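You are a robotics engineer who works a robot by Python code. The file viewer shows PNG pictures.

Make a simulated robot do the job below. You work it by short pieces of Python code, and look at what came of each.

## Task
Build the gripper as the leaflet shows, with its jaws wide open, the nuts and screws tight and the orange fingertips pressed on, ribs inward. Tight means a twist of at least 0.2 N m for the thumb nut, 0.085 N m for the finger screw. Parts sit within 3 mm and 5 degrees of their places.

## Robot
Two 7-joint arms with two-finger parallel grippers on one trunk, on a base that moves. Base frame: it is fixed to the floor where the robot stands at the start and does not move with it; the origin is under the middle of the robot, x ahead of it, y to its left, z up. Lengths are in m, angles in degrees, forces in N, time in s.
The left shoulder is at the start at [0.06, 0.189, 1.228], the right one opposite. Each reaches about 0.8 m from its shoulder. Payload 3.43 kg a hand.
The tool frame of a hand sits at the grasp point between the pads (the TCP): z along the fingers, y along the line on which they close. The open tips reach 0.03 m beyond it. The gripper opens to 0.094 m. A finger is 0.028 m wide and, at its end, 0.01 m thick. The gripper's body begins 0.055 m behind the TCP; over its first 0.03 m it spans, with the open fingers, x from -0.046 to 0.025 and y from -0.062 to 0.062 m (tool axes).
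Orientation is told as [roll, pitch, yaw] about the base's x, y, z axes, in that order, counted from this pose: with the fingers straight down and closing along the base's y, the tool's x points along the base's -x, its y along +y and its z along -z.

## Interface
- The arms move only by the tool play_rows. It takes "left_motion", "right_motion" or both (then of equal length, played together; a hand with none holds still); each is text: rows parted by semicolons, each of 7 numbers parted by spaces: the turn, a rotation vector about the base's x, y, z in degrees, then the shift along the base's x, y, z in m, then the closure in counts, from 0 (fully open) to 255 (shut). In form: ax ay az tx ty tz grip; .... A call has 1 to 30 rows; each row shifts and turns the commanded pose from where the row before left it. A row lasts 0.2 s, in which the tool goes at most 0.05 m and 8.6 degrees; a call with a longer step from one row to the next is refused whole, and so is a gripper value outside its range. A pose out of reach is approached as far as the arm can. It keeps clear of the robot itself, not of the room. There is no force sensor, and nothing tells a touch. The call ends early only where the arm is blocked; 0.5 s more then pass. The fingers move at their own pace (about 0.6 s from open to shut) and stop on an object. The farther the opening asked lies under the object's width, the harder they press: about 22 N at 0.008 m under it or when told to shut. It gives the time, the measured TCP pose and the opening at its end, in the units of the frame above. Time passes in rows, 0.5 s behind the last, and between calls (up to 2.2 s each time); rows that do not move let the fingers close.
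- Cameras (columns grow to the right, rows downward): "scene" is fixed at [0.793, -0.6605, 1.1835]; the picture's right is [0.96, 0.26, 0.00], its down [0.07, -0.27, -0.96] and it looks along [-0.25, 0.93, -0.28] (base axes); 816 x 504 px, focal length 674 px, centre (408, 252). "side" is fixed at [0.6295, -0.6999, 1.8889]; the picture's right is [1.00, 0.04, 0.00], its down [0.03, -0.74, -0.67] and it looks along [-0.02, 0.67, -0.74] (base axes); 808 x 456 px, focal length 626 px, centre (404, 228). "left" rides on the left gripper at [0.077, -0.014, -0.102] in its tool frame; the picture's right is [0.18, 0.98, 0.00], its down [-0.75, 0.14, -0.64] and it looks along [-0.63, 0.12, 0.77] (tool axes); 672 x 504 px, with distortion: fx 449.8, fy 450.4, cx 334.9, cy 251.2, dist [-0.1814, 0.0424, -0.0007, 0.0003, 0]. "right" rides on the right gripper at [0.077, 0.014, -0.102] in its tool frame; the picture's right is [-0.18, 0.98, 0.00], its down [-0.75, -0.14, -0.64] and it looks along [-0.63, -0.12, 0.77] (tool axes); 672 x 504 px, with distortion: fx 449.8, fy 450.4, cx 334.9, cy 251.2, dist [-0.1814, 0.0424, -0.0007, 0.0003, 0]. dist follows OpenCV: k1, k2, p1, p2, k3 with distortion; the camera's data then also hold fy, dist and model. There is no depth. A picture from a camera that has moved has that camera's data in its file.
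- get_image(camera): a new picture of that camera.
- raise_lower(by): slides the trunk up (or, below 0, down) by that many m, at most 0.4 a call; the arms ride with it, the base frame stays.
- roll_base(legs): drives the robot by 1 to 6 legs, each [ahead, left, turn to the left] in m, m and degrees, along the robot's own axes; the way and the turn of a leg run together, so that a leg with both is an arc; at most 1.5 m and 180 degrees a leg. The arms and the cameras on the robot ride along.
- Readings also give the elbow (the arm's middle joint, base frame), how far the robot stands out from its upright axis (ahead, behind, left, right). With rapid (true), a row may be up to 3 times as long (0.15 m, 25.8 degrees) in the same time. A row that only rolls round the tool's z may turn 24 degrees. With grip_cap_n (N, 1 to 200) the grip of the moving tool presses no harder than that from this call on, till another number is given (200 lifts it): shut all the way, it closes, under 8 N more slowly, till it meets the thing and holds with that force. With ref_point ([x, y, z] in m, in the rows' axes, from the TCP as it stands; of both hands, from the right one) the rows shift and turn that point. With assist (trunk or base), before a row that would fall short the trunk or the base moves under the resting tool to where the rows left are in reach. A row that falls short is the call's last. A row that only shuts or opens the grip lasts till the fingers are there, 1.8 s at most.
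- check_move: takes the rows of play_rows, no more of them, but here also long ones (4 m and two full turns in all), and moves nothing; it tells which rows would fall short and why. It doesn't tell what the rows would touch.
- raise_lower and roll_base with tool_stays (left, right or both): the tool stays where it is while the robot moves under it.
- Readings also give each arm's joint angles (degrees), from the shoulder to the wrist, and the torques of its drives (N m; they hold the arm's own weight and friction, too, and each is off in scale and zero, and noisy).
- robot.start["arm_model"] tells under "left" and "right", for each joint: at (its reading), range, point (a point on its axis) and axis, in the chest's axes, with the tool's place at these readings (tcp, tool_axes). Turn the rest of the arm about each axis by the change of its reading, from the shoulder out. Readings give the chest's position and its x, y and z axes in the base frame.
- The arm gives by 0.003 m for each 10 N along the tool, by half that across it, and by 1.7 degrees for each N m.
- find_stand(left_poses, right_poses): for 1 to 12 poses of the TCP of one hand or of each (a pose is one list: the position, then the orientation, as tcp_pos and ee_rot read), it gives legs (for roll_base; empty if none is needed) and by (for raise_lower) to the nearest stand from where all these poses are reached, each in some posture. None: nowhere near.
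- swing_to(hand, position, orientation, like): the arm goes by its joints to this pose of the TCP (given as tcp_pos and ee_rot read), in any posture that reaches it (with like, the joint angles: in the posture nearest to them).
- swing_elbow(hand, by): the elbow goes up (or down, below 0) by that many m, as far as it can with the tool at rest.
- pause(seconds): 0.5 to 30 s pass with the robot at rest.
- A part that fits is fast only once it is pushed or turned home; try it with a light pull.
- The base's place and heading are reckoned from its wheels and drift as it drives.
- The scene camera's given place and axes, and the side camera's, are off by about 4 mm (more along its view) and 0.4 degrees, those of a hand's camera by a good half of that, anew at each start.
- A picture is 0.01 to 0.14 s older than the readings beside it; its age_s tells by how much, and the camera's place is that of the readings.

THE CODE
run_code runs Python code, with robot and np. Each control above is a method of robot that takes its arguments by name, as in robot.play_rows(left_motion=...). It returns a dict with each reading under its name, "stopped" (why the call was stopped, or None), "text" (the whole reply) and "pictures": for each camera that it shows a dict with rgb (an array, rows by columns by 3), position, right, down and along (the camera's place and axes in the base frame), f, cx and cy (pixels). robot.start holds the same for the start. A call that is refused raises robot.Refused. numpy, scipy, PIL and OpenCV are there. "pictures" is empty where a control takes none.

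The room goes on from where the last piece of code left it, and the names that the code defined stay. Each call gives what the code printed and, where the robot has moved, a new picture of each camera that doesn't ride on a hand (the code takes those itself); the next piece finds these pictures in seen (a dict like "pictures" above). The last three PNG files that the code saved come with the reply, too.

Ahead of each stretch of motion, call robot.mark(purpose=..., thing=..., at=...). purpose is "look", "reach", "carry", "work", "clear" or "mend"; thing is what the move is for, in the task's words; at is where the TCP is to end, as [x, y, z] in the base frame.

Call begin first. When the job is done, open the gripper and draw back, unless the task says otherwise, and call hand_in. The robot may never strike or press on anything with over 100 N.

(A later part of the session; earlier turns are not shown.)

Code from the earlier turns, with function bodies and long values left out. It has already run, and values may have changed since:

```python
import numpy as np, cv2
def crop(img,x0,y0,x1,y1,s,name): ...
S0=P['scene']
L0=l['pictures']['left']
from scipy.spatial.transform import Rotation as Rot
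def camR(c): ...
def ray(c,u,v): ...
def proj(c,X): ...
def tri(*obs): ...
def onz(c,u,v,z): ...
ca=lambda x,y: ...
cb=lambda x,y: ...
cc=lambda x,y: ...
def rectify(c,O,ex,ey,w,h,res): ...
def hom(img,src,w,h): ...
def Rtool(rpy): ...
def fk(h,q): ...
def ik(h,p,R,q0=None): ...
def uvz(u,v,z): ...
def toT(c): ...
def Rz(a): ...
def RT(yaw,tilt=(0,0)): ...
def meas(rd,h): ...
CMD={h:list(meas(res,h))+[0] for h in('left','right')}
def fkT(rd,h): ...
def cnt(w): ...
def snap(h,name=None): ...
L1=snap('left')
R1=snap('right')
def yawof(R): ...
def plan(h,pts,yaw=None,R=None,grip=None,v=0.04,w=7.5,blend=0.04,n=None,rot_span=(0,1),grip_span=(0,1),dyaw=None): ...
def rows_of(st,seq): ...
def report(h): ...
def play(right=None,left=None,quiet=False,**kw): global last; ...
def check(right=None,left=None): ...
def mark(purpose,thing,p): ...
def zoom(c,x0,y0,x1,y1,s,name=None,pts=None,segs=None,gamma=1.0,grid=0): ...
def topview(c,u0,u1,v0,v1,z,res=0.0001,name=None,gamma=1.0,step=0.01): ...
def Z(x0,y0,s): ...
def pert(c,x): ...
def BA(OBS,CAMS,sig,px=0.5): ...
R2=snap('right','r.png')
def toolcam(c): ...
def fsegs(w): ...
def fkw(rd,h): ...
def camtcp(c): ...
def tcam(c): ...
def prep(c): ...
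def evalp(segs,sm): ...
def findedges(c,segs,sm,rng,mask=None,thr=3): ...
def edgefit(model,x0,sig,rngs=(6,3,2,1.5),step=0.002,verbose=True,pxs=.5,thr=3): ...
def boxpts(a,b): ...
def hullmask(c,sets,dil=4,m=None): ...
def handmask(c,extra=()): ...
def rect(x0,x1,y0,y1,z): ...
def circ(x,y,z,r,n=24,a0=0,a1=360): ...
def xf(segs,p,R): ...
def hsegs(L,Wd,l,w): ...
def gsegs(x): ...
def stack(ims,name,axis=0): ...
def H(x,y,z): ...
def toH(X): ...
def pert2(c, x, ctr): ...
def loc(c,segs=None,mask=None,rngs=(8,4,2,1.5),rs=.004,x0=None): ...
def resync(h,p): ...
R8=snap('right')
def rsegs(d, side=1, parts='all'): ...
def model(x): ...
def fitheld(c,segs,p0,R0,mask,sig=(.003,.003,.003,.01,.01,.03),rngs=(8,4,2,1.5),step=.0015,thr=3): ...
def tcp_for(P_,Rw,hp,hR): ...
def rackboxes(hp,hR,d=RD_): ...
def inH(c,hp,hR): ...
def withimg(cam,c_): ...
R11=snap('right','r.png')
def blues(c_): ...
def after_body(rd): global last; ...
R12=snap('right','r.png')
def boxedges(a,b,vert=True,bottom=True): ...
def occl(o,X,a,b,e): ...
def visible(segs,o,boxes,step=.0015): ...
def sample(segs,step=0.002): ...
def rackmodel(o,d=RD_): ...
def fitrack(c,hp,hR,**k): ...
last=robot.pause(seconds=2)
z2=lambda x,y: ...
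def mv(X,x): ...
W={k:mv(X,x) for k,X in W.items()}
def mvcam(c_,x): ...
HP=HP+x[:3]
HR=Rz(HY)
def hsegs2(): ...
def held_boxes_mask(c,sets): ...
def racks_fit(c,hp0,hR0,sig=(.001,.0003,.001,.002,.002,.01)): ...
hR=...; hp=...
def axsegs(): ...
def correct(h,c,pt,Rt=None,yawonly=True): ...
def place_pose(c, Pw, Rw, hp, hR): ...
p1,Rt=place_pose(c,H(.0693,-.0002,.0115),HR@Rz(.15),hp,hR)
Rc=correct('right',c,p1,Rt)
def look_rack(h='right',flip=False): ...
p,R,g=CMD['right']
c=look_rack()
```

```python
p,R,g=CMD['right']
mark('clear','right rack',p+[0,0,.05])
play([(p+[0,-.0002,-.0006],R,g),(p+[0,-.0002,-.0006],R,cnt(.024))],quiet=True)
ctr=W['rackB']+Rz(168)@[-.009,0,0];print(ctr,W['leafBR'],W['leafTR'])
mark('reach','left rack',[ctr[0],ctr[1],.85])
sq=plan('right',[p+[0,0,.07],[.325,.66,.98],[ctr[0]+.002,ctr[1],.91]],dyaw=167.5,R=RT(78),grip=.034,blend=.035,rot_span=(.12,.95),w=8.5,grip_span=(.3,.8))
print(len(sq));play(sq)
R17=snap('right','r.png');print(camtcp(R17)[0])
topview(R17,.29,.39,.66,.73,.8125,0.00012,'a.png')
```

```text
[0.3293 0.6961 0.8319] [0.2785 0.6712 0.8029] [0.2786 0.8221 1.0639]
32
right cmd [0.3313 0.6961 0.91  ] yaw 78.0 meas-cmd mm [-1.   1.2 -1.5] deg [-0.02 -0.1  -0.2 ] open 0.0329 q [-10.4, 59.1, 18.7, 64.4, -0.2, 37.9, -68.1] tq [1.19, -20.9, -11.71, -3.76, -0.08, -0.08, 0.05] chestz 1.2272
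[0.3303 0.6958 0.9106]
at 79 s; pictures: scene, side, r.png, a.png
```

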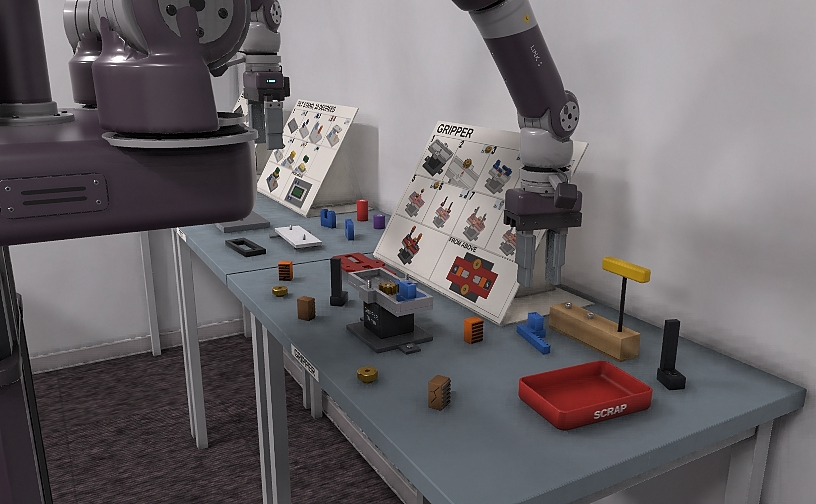

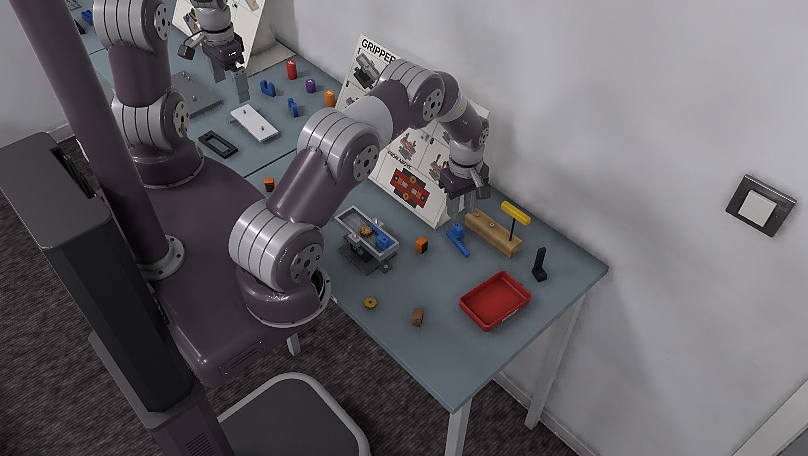

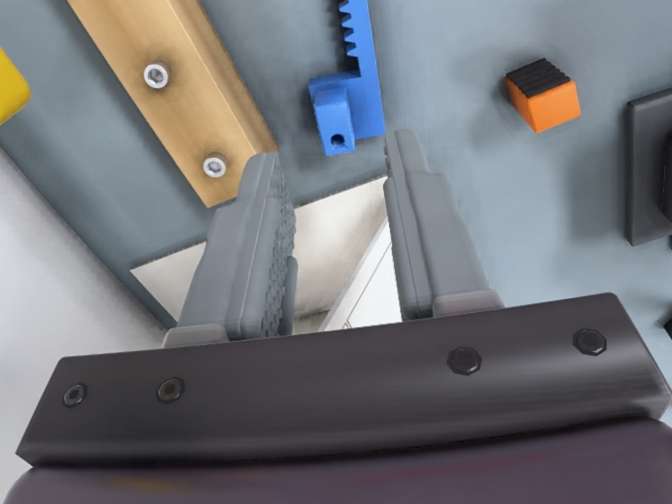

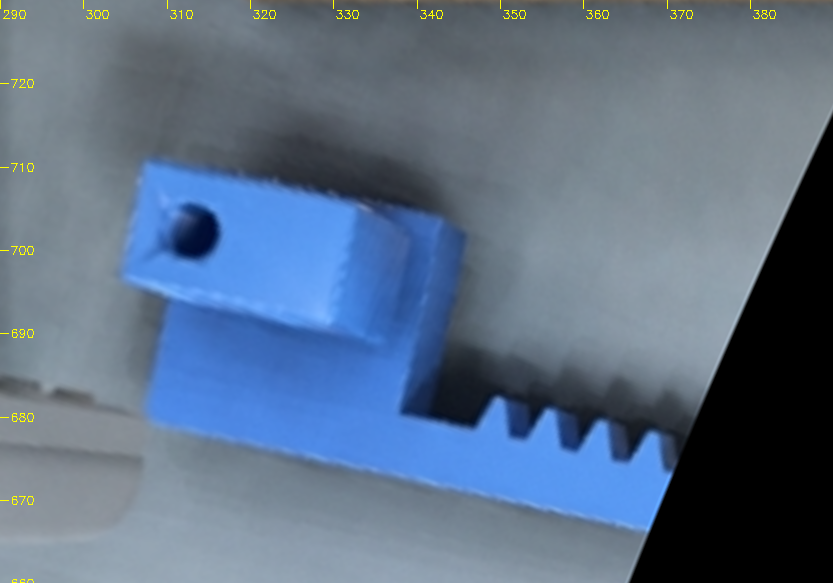

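```python
prep(R17);p0=np.array([.3120,.7010,.8125]);s=rackmodel(Rz(-167.7)@(R17['position']-p0))
x=edgefit(lambda x:[(R17,xf(s,x[:3],Rz(x[3])),handmask(R17))],list(p0)+[167.7],[.002,.002,.002,2],rngs=(3,2,1.5));print(x,edgefit.sd)
resync('right',camtcp(R17)[0])
tg_=x[:3]+Rz(x[3])@[-.0185,0,.0365];print(tg_)
sq=plan('right',[tg_+[0,0,.025],tg_],yaw=x[3]-90,grip=.023,v=.025,blend=.015,grip_span=(0,.5))
play(sq)
R18=snap('right');hR0=RT(-90).T
hp,hR,s=fitrack(R18,hR0@np.array([.0185,0,-.0365]),hR0)
zoom(tcam(R18),150,0,500,300,2,'a.png',segs=xf(s,hp,hR))
```

```text
n 94 of 135 rms px 0.32
[  0.3121   0.7009   0.8133 167.7608] [0.0003 0.0001 0.0008 0.2265]
[0.3302 0.6969 0.8498]
right cmd [0.3302 0.6969 0.8498] yaw 77.8 meas-cmd mm [-0.4  0.8 -0.9] deg [-0.3  -0.45  0.04] open 0.0232 q [-10.3, 69.6, 17.9, 56.8, -0.4, 35.9, -67.9] tq [0.53, -21.15, -11.71, -3.8, -0.07, -0.05, 0.09] chestz 1.2272
n 75 of 135 rms px 0.32
held p mm [-18.26   1.57  35.48] rot deg [ 0.37 -0.03 -0.16] sd [0.19 0.21 0.46] [0.47 0.53 0.24]
at 80 s; pictures: scene, side, a.png
```

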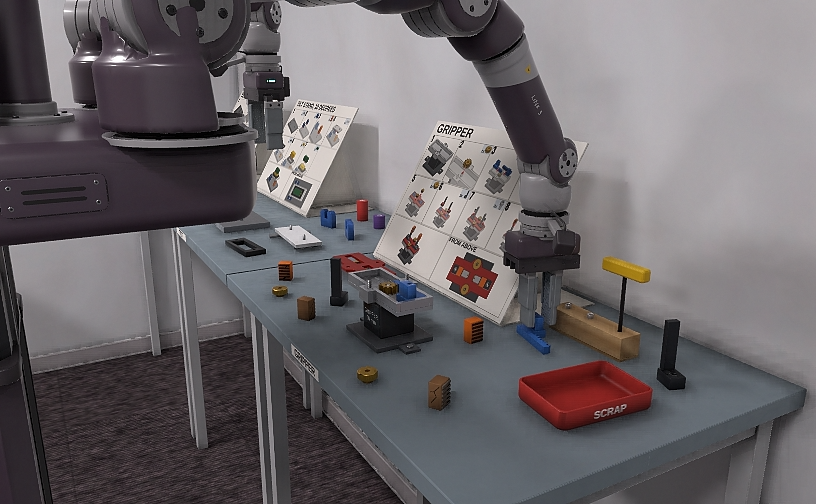

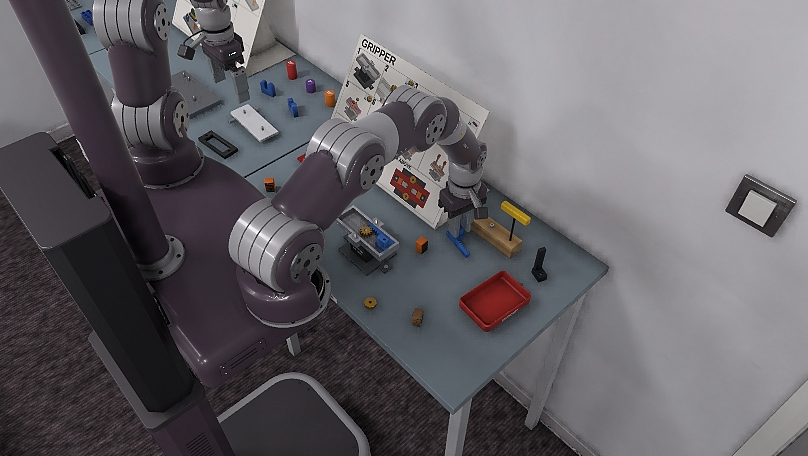

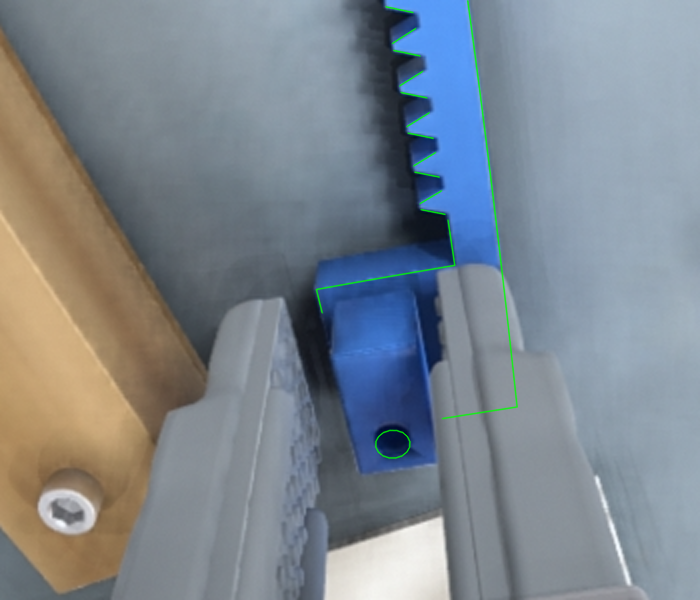

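```python
p,R,g=CMD['right'];p=p+R@np.array([0,.001,0])
play([(p,R,cnt(.019)),(p,R,255)],grip_cap_n=10)
c_=snap('right');hp,hR,s=racks_fit(c_,np.array([-.0183,.0003,.0355]),RT(-90).T)
assert last['right_opening']>.012
HR2=HR@Rz(180)
p1,R1_=tcp_for(H(-.0692,.0006,.017),HR2,hp,hR);yw=yawof(R1_);print(p1,yw)
mark('carry','left rack',p1-[0,0,.017])
play(plan('right',[[p[0]+.003,p[1]-.003,.94],[.30,.58,.975],[p1[0],p1[1],.975],p1],yaw=yw,blend=.04,rot_span=(.25,.8),v=.035))
c=look_rack(flip=True)
```

```text
right cmd [0.33   0.696  0.8498] yaw 77.8 meas-cmd mm [-0.4  1.6  0.2] deg [-0.26 -0.25  0.04] open 0.014 q [-10.4, 69.5, 18.0, 57.0, -0.2, 35.7, -68.1] tq [0.54, -20.7, -12.1, -4.12, -0.08, 0.01, 0.1] chestz 1.2272
n 60 of 119 rms px 0.27
held p mm [-18.17   0.36  35.25] rot deg [ 0.   -0.   -0.05] sd [0.21 0.17 0.61] [0.11 0.11 0.2 ]
[0.1736 0.5129 0.9301] 89.86231691893553
right cmd [0.1736 0.5129 0.9301] yaw 89.9 meas-cmd mm [0.6 2.7 2. ] deg [-0.3  -0.1   0.04] open 0.014 q [-38.7, 37.1, 32.1, 89.8, 0.2, 21.0, -52.2] tq [0.57, -16.95, -10.44, -2.37, -0.1, -0.06, 0.14] chestz 1.226
n 120 of 417 rms px 0.37
loc shift mm [-2.21  1.41 -1.53] deg [-0.01  0.03 -0.1 ] sd [0.16 0.12 0.25] | tcp [0.1726 0.5155 0.9298] vis-cmd [-1.03  2.54 -0.31] rot [-0.25  0.1  -0.07]
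n 60 of 119 rms px 0.23
held p mm [-18.16   0.39  35.29] rot deg [ 0.02 -0.03  0.03] sd [0.24 0.17 0.6 ] [0.23 0.55 0.2 ]
rack [70.2898 -3.0137 16.7237] [ 0.2441 -0.0971 -0.0712] gap in H [ 0.9048  9.0727 16.6575]
at 85 s; pictures: scene, side, a.png
```

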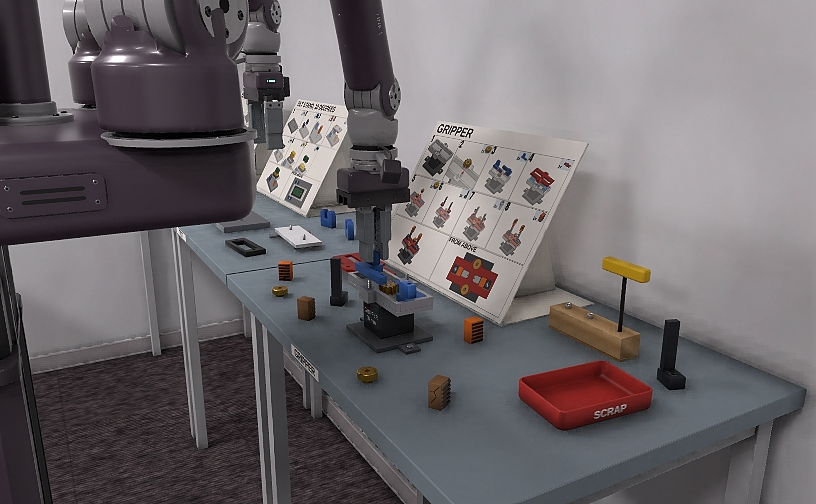

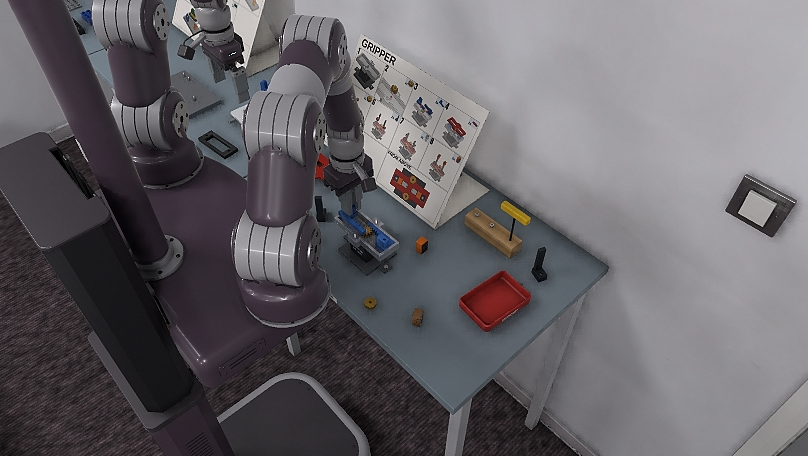

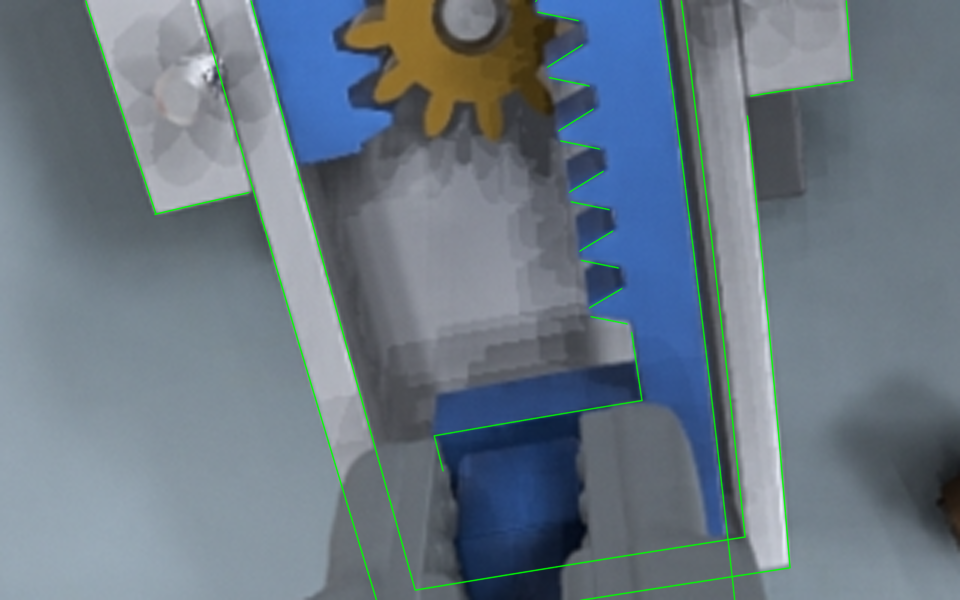

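```python
p1,Rt=place_pose(c,H(-.0693,.0003,.012),HR2,hp,hR);Rc=correct('right',c,p1,Rt)
play(plan('right',[p1],R=Rc,n=2))
c=look_rack(flip=True)
a=topview(c,HP[0]-.04,HP[0]+.01,HP[1]-.03,HP[1]+.03,HP[2]-.0008,0.0001,step=.005,name='b.png');print(HP)
```

```text
right cmd [0.1736 0.5128 0.9251] yaw 89.9 meas-cmd mm [ 0.5 -0.1  1.5] deg [-0.3  -0.1  -0.03] open 0.014 q [-38.8, 37.7, 32.5, 89.7, 0.1, 20.2, -52.0] tq [-1.13, -14.78, -9.56, -2.68, 0.0, -0.09, 0.16] chestz 1.2261
n 98 of 417 rms px 0.23
loc shift mm [-1.53  1.12  0.25] deg [ 0.    0.03 -0.05] sd [0.16 0.12 0.25] | tcp [0.1729 0.5137 0.9244] vis-cmd [-0.64  0.88 -0.72] rot [-0.29 -0.13 -0.25]
n 60 of 119 rms px 0.29
held p mm [-18.24   0.3   35.37] rot deg [ 0.03 -0.1  -0.07] sd [0.24 0.19 0.61] [0.23 0.56 0.21]
rack [69.8013 -1.2128 11.2085] [ 0.2875  0.1336 -0.1789] gap in H [ 0.4393 11.0033 11.431 ]
[0.2246 0.5119 0.8779]
at 86 s; pictures: scene, side, a.png, b.png
```

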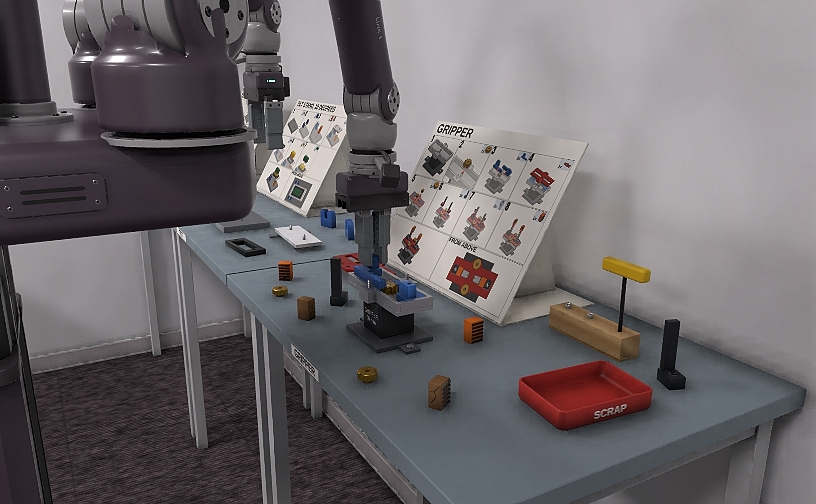

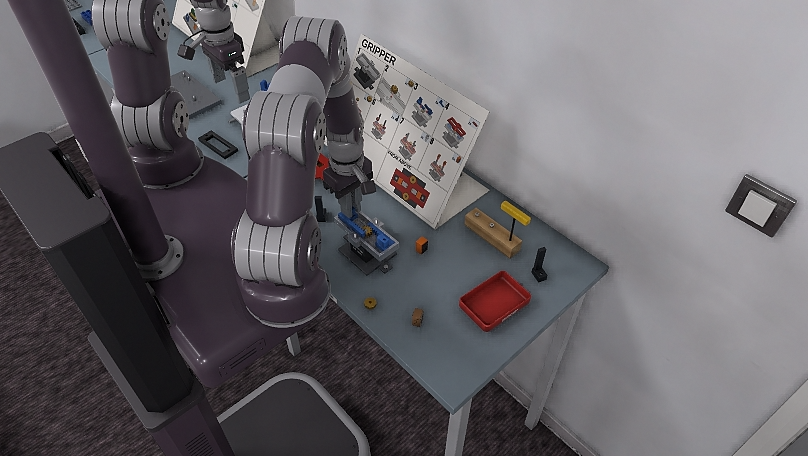

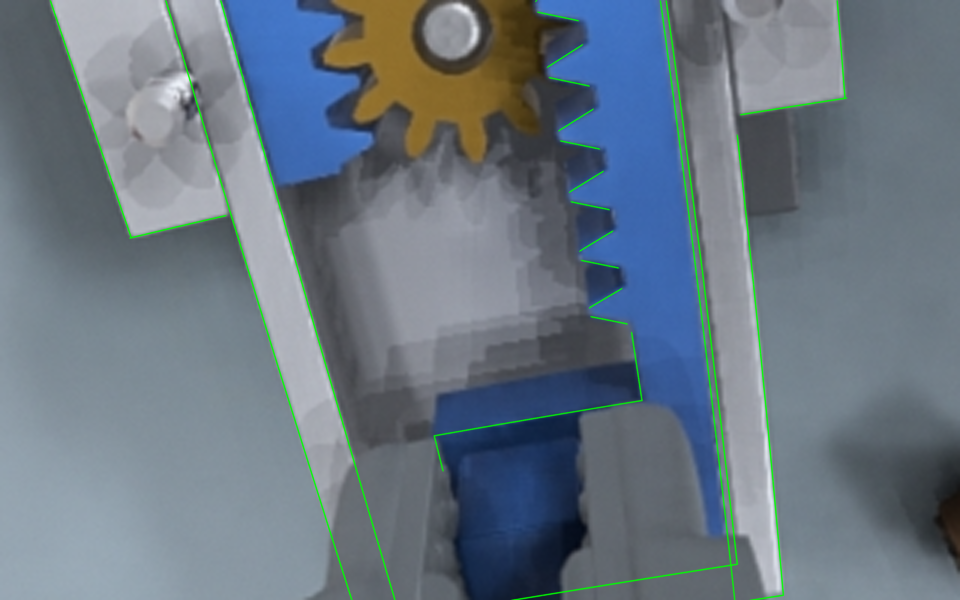

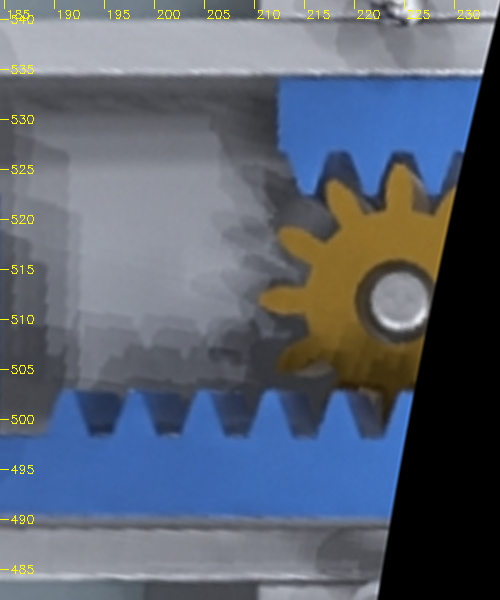

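```python
p,R,g=CMD['right']
play([(p+[.0006,-.0008,0],R,g)])
c=look_rack(flip=True)
```

```text
right cmd [0.1742 0.512  0.9251] yaw 89.9 meas-cmd mm [ 0.4 -1.4  0.7] deg [-0.2  -0.1  -0.03] open 0.014 q [-38.8, 37.4, 32.8, 90.1, 0.2, 19.7, -52.0] tq [1.02, -16.65, -10.09, -2.19, -0.04, -0.02, 0.07] chestz 1.226
n 96 of 417 rms px 0.25
loc shift mm [-0.5   2.79 -1.91] deg [-0.01  0.03 -0.1 ] sd [0.16 0.12 0.25] | tcp [0.1738 0.5121 0.9243] vis-cmd [-0.33  0.15 -0.74] rot [-0.06  0.08 -0.13]
n 60 of 119 rms px 0.31
held p mm [-18.23   0.33  35.34] rot deg [ 0.02 -0.07 -0.06] sd [0.24 0.18 0.61] [0.23 0.56 0.22]
rack [69.0207  0.2089 11.2518] [ 0.0544 -0.0773 -0.0601] gap in H [-0.3666 12.2818 11.1696]
at 86 s; pictures: scene, side, a.png
```

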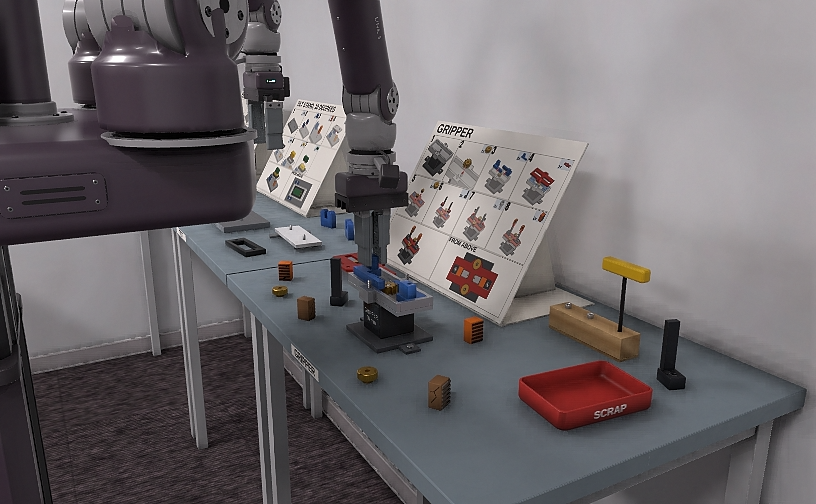

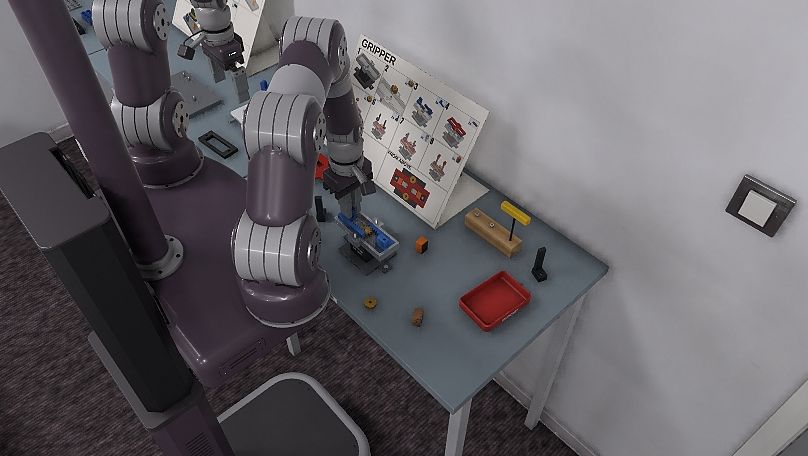

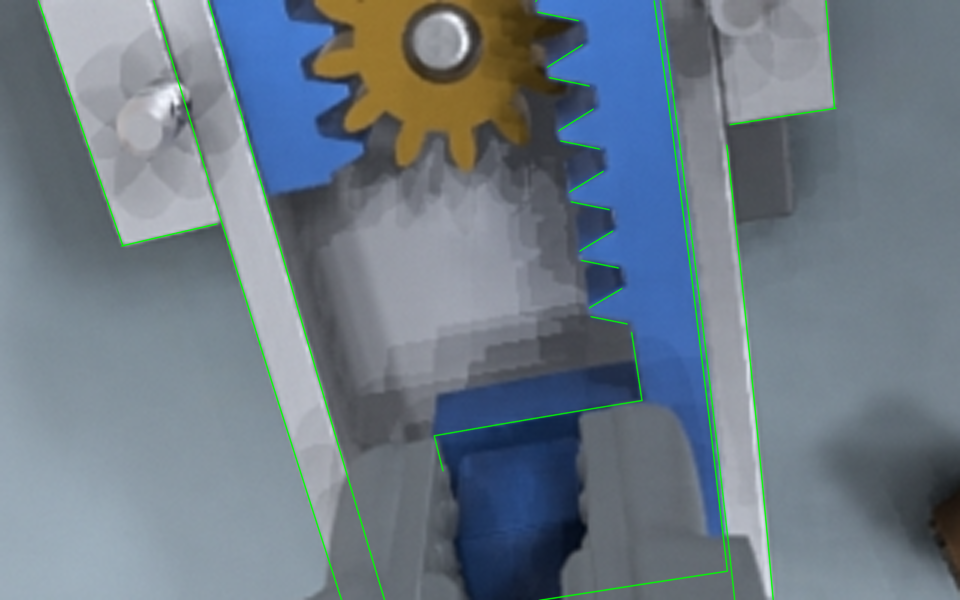

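```python
p,R,g=CMD['right']
play([(p+[-.0001,.0004,-.0003],R,g),(p+[-.0001,.0004,-.002],R,g),(p+[-.0001,.0004,-.004],R,g)])
c=look_rack(flip=True)
```

```text
right cmd [0.1741 0.5124 0.9211] yaw 89.9 meas-cmd mm [-0.2 -1.1  0.8] deg [-0.4  -0.1  -0.03] open 0.014 q [-38.9, 38.2, 32.8, 89.5, 0.2, 19.6, -51.9] tq [0.98, -15.91, -10.83, -2.81, -0.03, 0.03, 0.08] chestz 1.226
n 93 of 417 rms px 0.24
loc shift mm [-1.92  1.18 -0.28] deg [-0.01  0.03 -0.09] sd [0.15 0.11 0.24] | tcp [0.1733 0.5123 0.9199] vis-cmd [-0.73 -0.1  -1.14] rot [-0.2   0.   -0.19]
n 60 of 119 rms px 0.37
held p mm [-18.07   0.66  34.96] rot deg [ 0.    0.04 -0.12] sd [0.25 0.19 0.6 ] [0.23 0.55 0.23]
rack [69.4671  0.1329  6.8314] [ 0.1998 -0.0013 -0.1197] gap in H [ 0.0923 12.2778  6.8719]
at 87 s; pictures: scene, side, a.png
```

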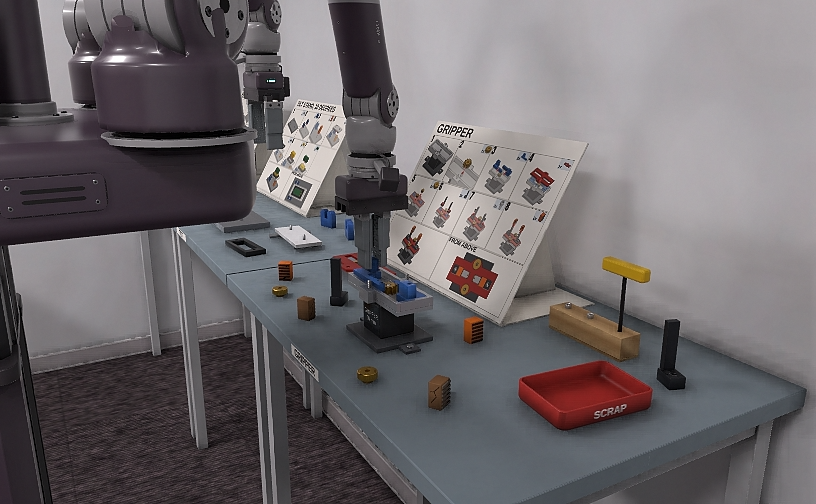

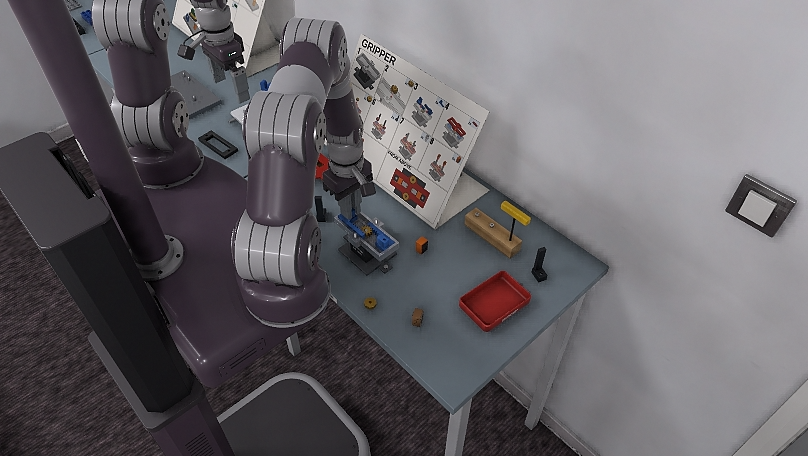

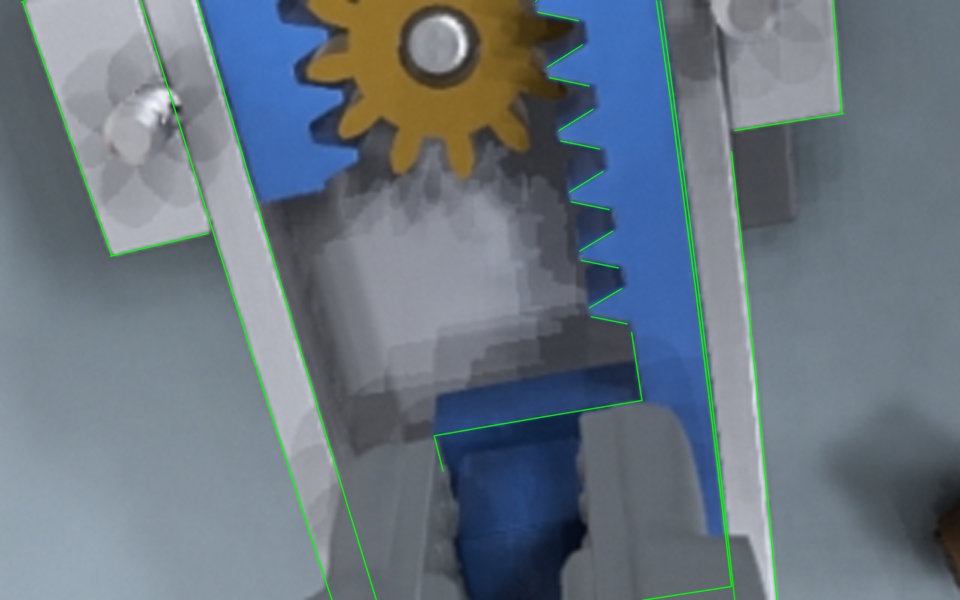

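```python
p,R,g=CMD['right']
play([(p+np.array([0,0,-.007])*t,R,g) for t in(.35,.7,1)],quiet=True)
c=look_rack(flip=True)
L4=snap('left')
stack([topview(toT(L0),-.18,.04,.52,.66,.82,.0003),topview(L4,-.18,.04,.52,.66,.82,.0003)],'b.png',1)
crop(S0['rgb'],325,240,400,285,12,'c.png')
```

```text
n 96 of 417 rms px 0.26
loc shift mm [-1.77  2.24 -0.46] deg [-0.01  0.03 -0.1 ] sd [0.13 0.1  0.21] | tcp [0.174  0.5121 0.9134] vis-cmd [-0.09 -0.26 -0.68] rot [-0.17  0.04 -0.09]
n 59 of 119 rms px 0.35
held p mm [-18.05   0.64  34.9 ] rot deg [-0.    0.07 -0.01] sd [0.25 0.19 0.61] [0.23 0.56 0.22]
rack [68.855   0.3091  0.3047] [ 0.1671 -0.0355 -0.0174] gap in H [-0.5413 12.3302  0.2968]
at 88 s; pictures: scene, side, a.png, b.png, c.png
```

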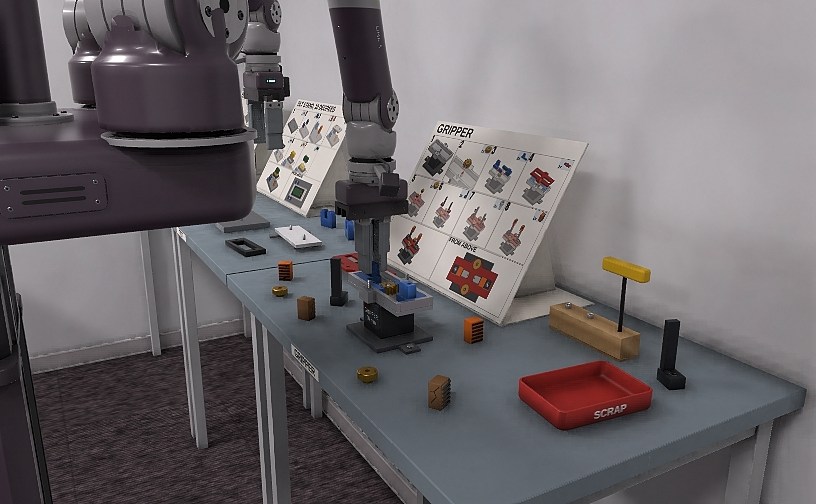

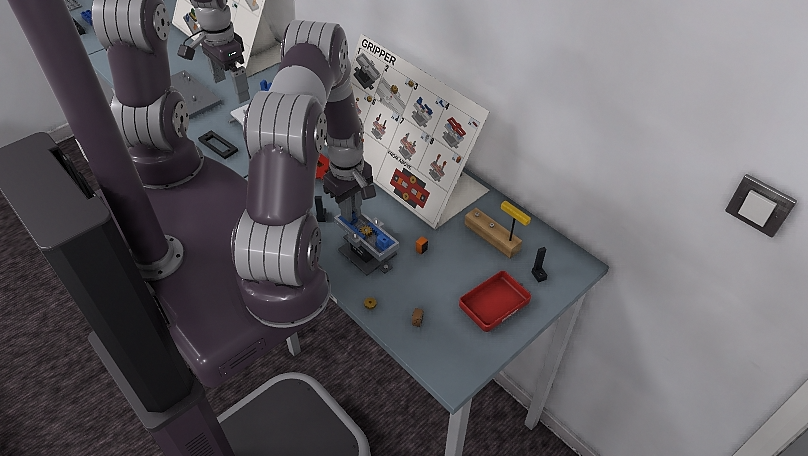

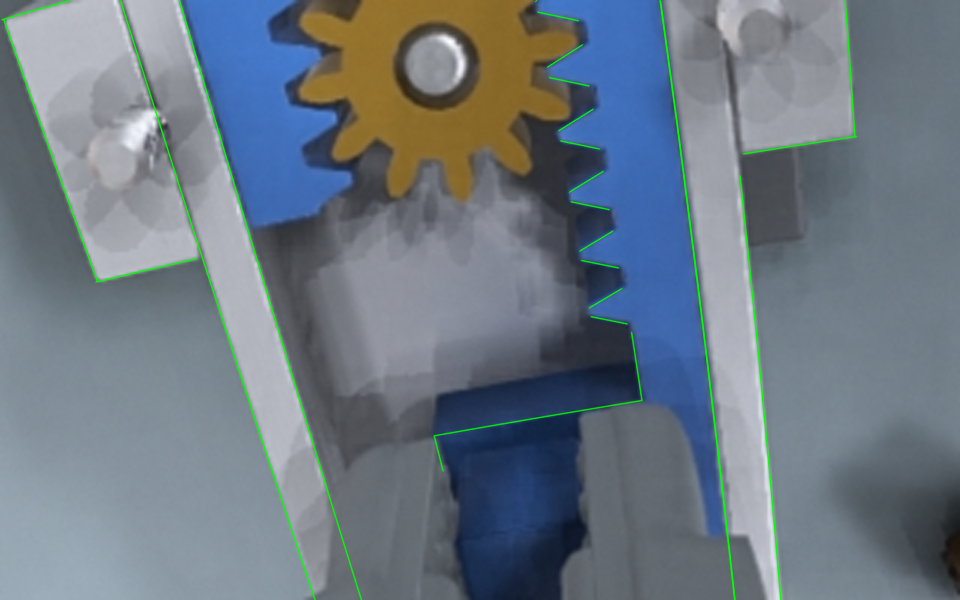

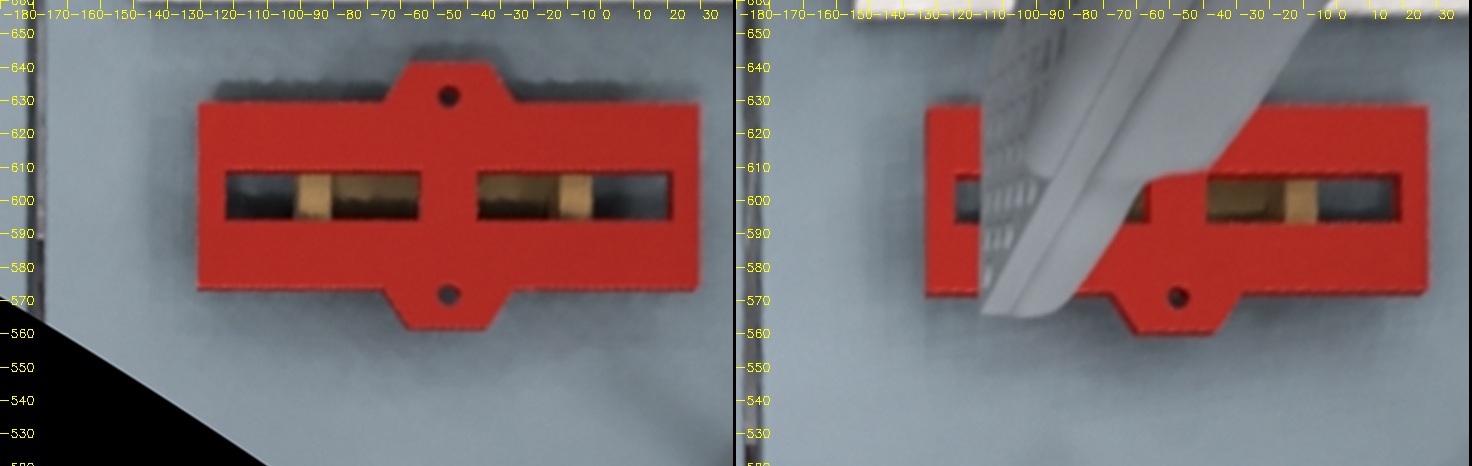

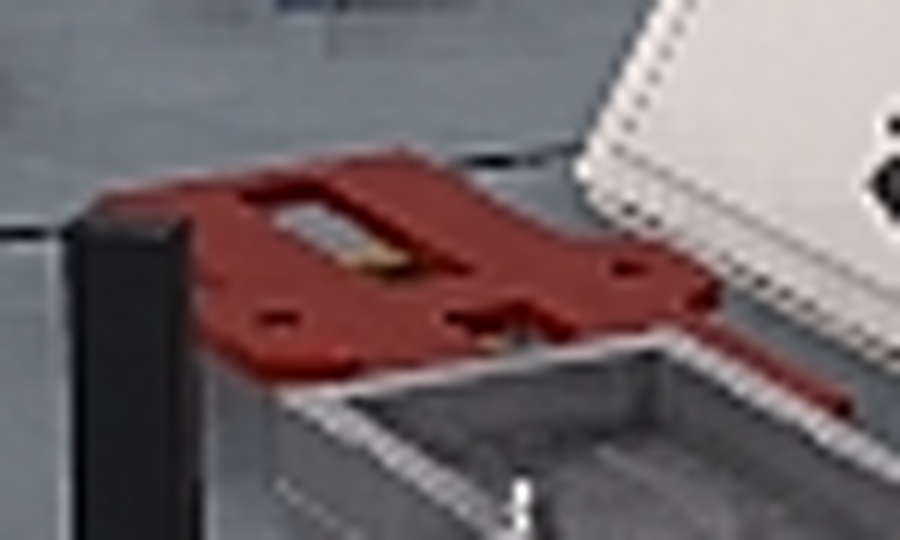

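```python
resync('right',c['vp']);p,R,g=CMD['right']
mark('clear','left rack',p+[0,0,.05])
play([(p+[-.0003,.0001,-.0004],R,g),(p+[-.0003,.0001,-.0004],R,cnt(.024))],quiet=True)
mark('reach','cover',[-.0475,.600,.842])
sr=plan('right',[p+[0,0,.065],[.375,.512,.978]],yaw=90,grip=.07,blend=.03,grip_span=(.3,1),n=16)
sl=plan('left',[[-.06,.59,.97],[-.0475,.600,.90]],yaw=-90,n=16,blend=.05)
play(right=sr,left=sl)
L5=snap('left','l.png');R19=snap('right','r.png');print(camtcp(L5)[0])
topview(L5,-.13,.04,.55,.65,.817,0.00014,'a.png')
```

```text
right cmd [0.375 0.512 0.978] yaw 90.0 meas-cmd mm [ 1.6 -0.3  1.5] deg [-0.1  0.   0. ] open 0.07 q [-7.5, 18.4, 37.5, 109.7, 0.5, 14.4, -83.8] tq [0.42, -12.3, -9.38, -1.87, -0.05, -0.03, 0.1] chestz 1.2277
left cmd [-0.0475  0.6     0.9   ] yaw -90.0 meas-cmd mm [1.5 0.3 0. ] deg [-0.3 -0.   0.1] open 0.0941 q [12.7, 43.0, 31.8, 86.2, 0.2, 19.1, -102.0] tq [0.15, -12.95, -8.49, -1.72, 0.06, 0.09, -0.03] chestz 1.2277
[-0.0479  0.5982  0.9036]
at 94 s; pictures: scene, side, l.png, r.png, a.png
```

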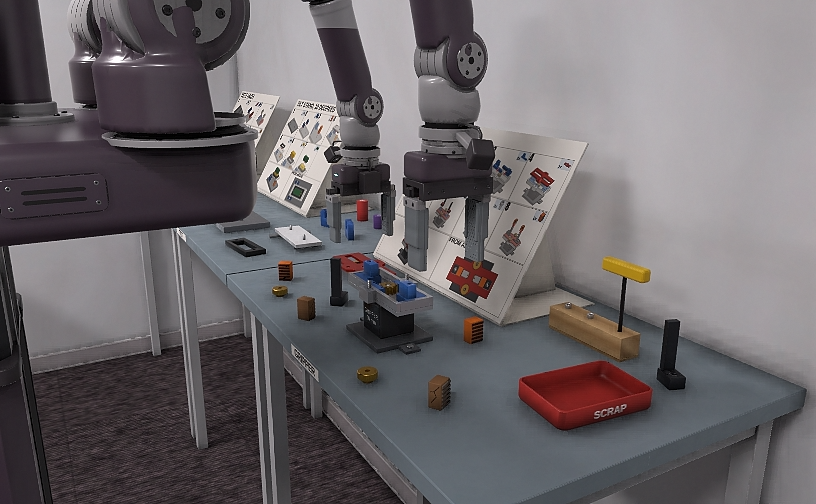

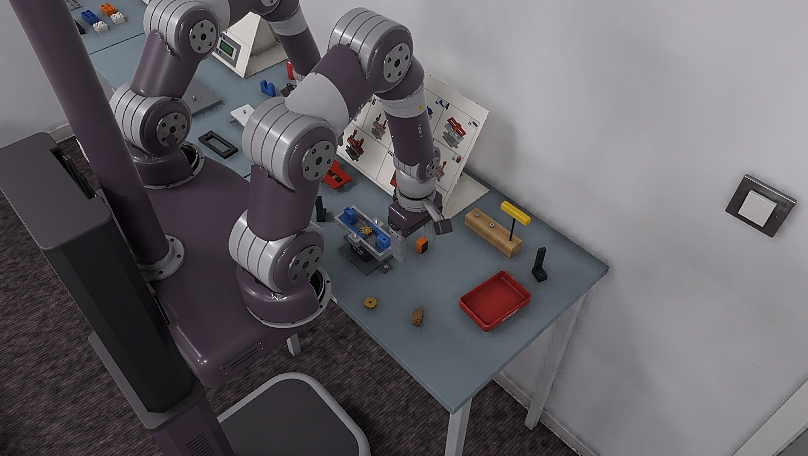

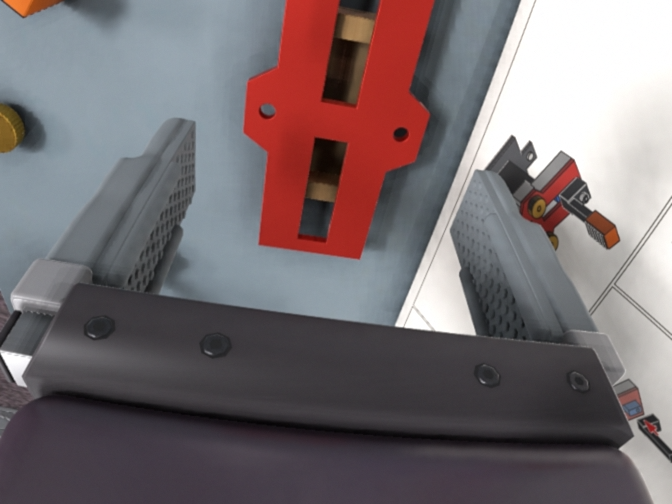

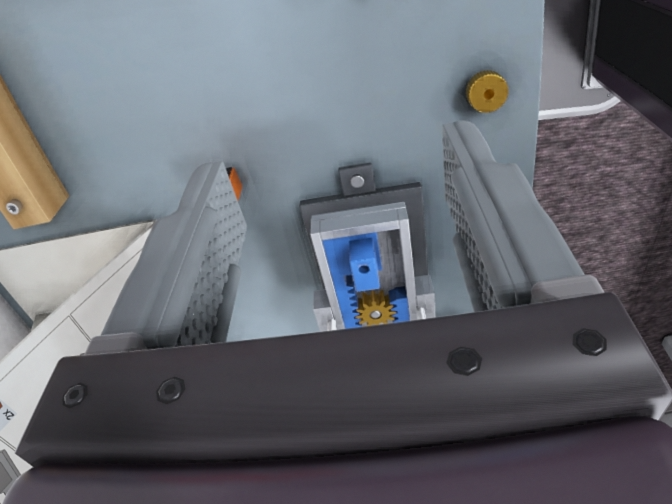

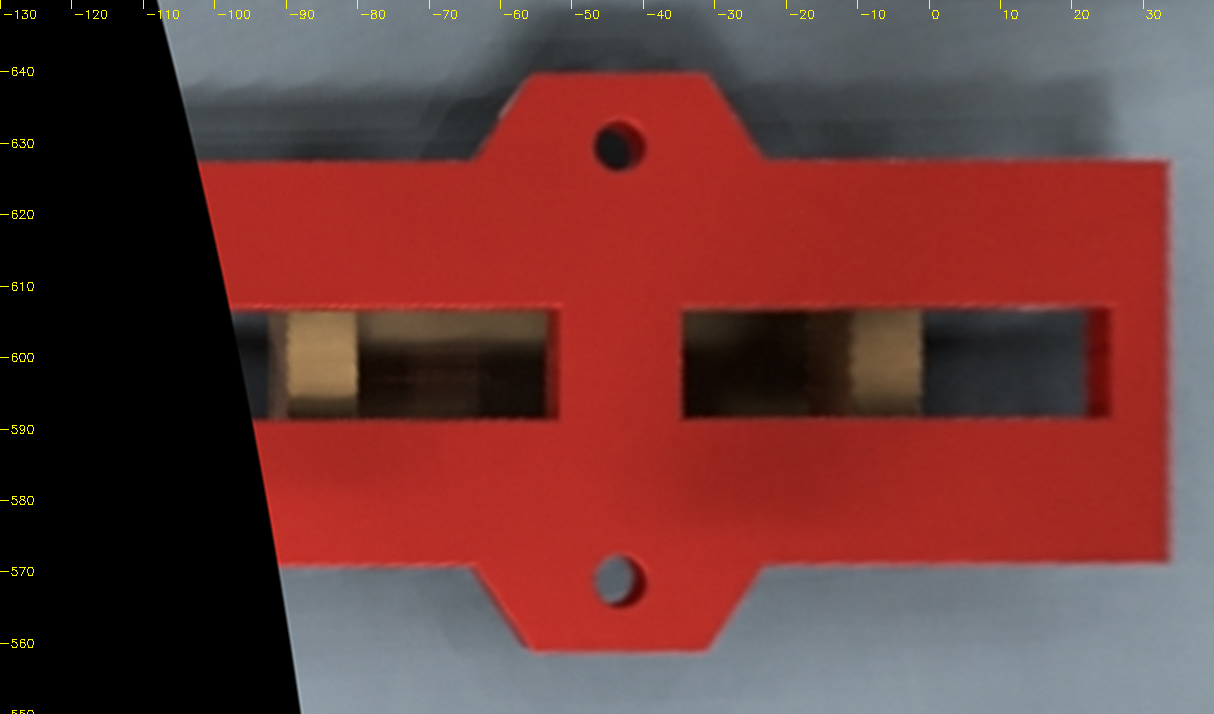

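```python
CV=dict(hl=.076,hw=.028,ey=.040,ef=.012,eb=.020,s0=.0086,s1=.068,sw=.0077,hy=.030,hr=.0035,th=.0045)
def csegs(d=CV):
    A=lambda *q:np.array(q,float);s=[]
    for sx in(1,-1):
        for sy in(1,-1):
            s+=[A([sx*d['eb'],sy*d['hw'],0],[sx*d['hl'],sy*d['hw'],0]),A([sx*d['eb'],sy*d['hw'],0],[sx*d['ef'],sy*d['ey'],0]),A([sx*d['s0'],sy*d['sw'],0],[sx*d['s1'],sy*d['sw'],0])]
        s+=[A([sx*d['hl'],-d['hw'],0],[sx*d['hl'],d['hw'],0]),A([sx*d['s0'],-d['sw'],0],[sx*d['s0'],d['sw'],0]),A([sx*d['s1'],-d['sw'],0],[sx*d['s1'],d['sw'],0]),A([-d['ef'],sx*d['ey'],0],[d['ef'],sx*d['ey'],0]),circ(0,sx*d['hy'],0,d['hr'],16)]
    return s
ck=['hl','ey','ef','eb','s0','s1','sw','hy','hr']
prep(L5);mL5=handmask(L5)
def model(x):
    d=dict(CV);d.update(zip(ck,x[4:13]));return [(L5,xf(csegs(d),x[:3],Rot.from_euler('xyz',[x[13],x[14],x[3]],degrees=True).as_matrix()),mL5)]
x=edgefit(model,[-.0442,.5993,.819,0]+[CV[k] for k in ck]+[0,0],[.002]*3+[1]+[.0005]*9+[.3,.3],rngs=(3,2,1.5));print(x[:4],x[13:],dict(zip(ck,np.round(x[4:13]*1e3,2))),edgefit.sd[:4])
CV.update(zip(ck,x[4:13]));xc=x.copy()
stack([zoom(L5,230,0,450,270,3,segs=model(x)[0][1]),zoom(tcam(L5),140,100,220,240,5,segs=fsegs(.0941)),zoom(tcam(L5),430,150,520,290,5,segs=fsegs(.0941))],'a.png',1)
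```

```text
n 314 of 390 rms px 0.34
[-0.0441  0.5991  0.8188  0.1382] [0.3049 0.1673] {'hl': np.float64(76.13), 'ey': np.float64(40.1), 'ef': np.float64(12.26), 'eb': np.float64(20.34), 's0': np.float64(8.56), 's1': np.float64(68.05), 'sw': np.float64(7.53), 'hy': np.float64(30.05), 'hr': np.float64(3.47)} [0.0002 0.0001 0.0004 0.065 ]
at 94 s; pictures: a.png
```

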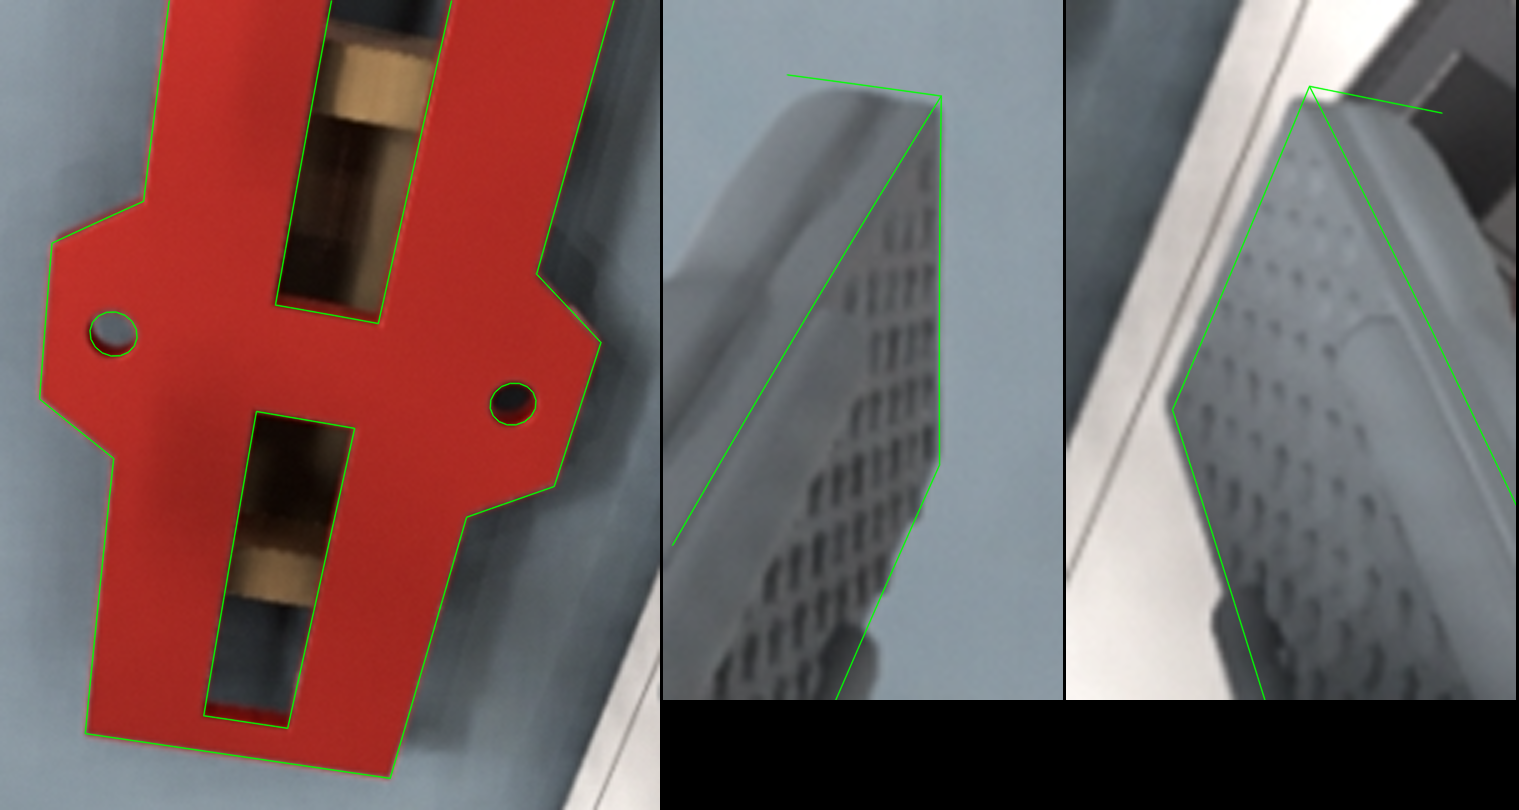

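```python
def tipsegs(w,dl,xw,ycam):
    s=[]
    for sg in(1,-1):
        y=sg*(w/2+dl)
        s.append(np.array([[xw,y+sg*.001,.03],[xw,y+sg*.005,.03]]))
        if (ycam-y)*(-sg)>.006: s.append(np.array([[-xw+.002,y,.03],[xw-.003,y,.03]]))
    return s
ims={'right':[R1,R19,R2,R8,R12,R11],'left':[L1,L4,L5]}
tc={h:[tcam(c_) for c_ in ims[h]] for h in ims}
for h in tc:
    for t in tc[h]: prep(t)
def model(x):
    out=[]
    for i,h in enumerate(('right','left')):
        for t in tc[h]: out.append((t,[s_+x[3*i:3*i+3] for s_ in tipsegs(t['open'],x[6],x[7],t['position'][1])],None))
    return out
x=edgefit(model,[0,0,0,0,0,0,.0003,.0137],[.003]*6+[.001,.0003],rngs=(3,2,1.5),step=.001,thr=2);print(x*1e3,edgefit.sd*1e3)
md=model(x)
stack([zoom(md[i][0],*bx,4,segs=md[i][1]) for i,bx in((0,(150,160,230,250)),(0,(460,105,540,195)),(2,(210,145,290,235)),(8,(150,110,230,200)),(8,(440,160,520,250)))],'a.png',1)
```

```text
n 444 of 456 rms px 0.34
[ 0.9306  0.2635 -1.1046 -2.0905  0.0039  3.5846  0.7527 13.6884] [0.3451 0.043  0.3383 0.3457 0.0473 0.2834 0.0929 0.2971]
at 94 s; pictures: a.png
```

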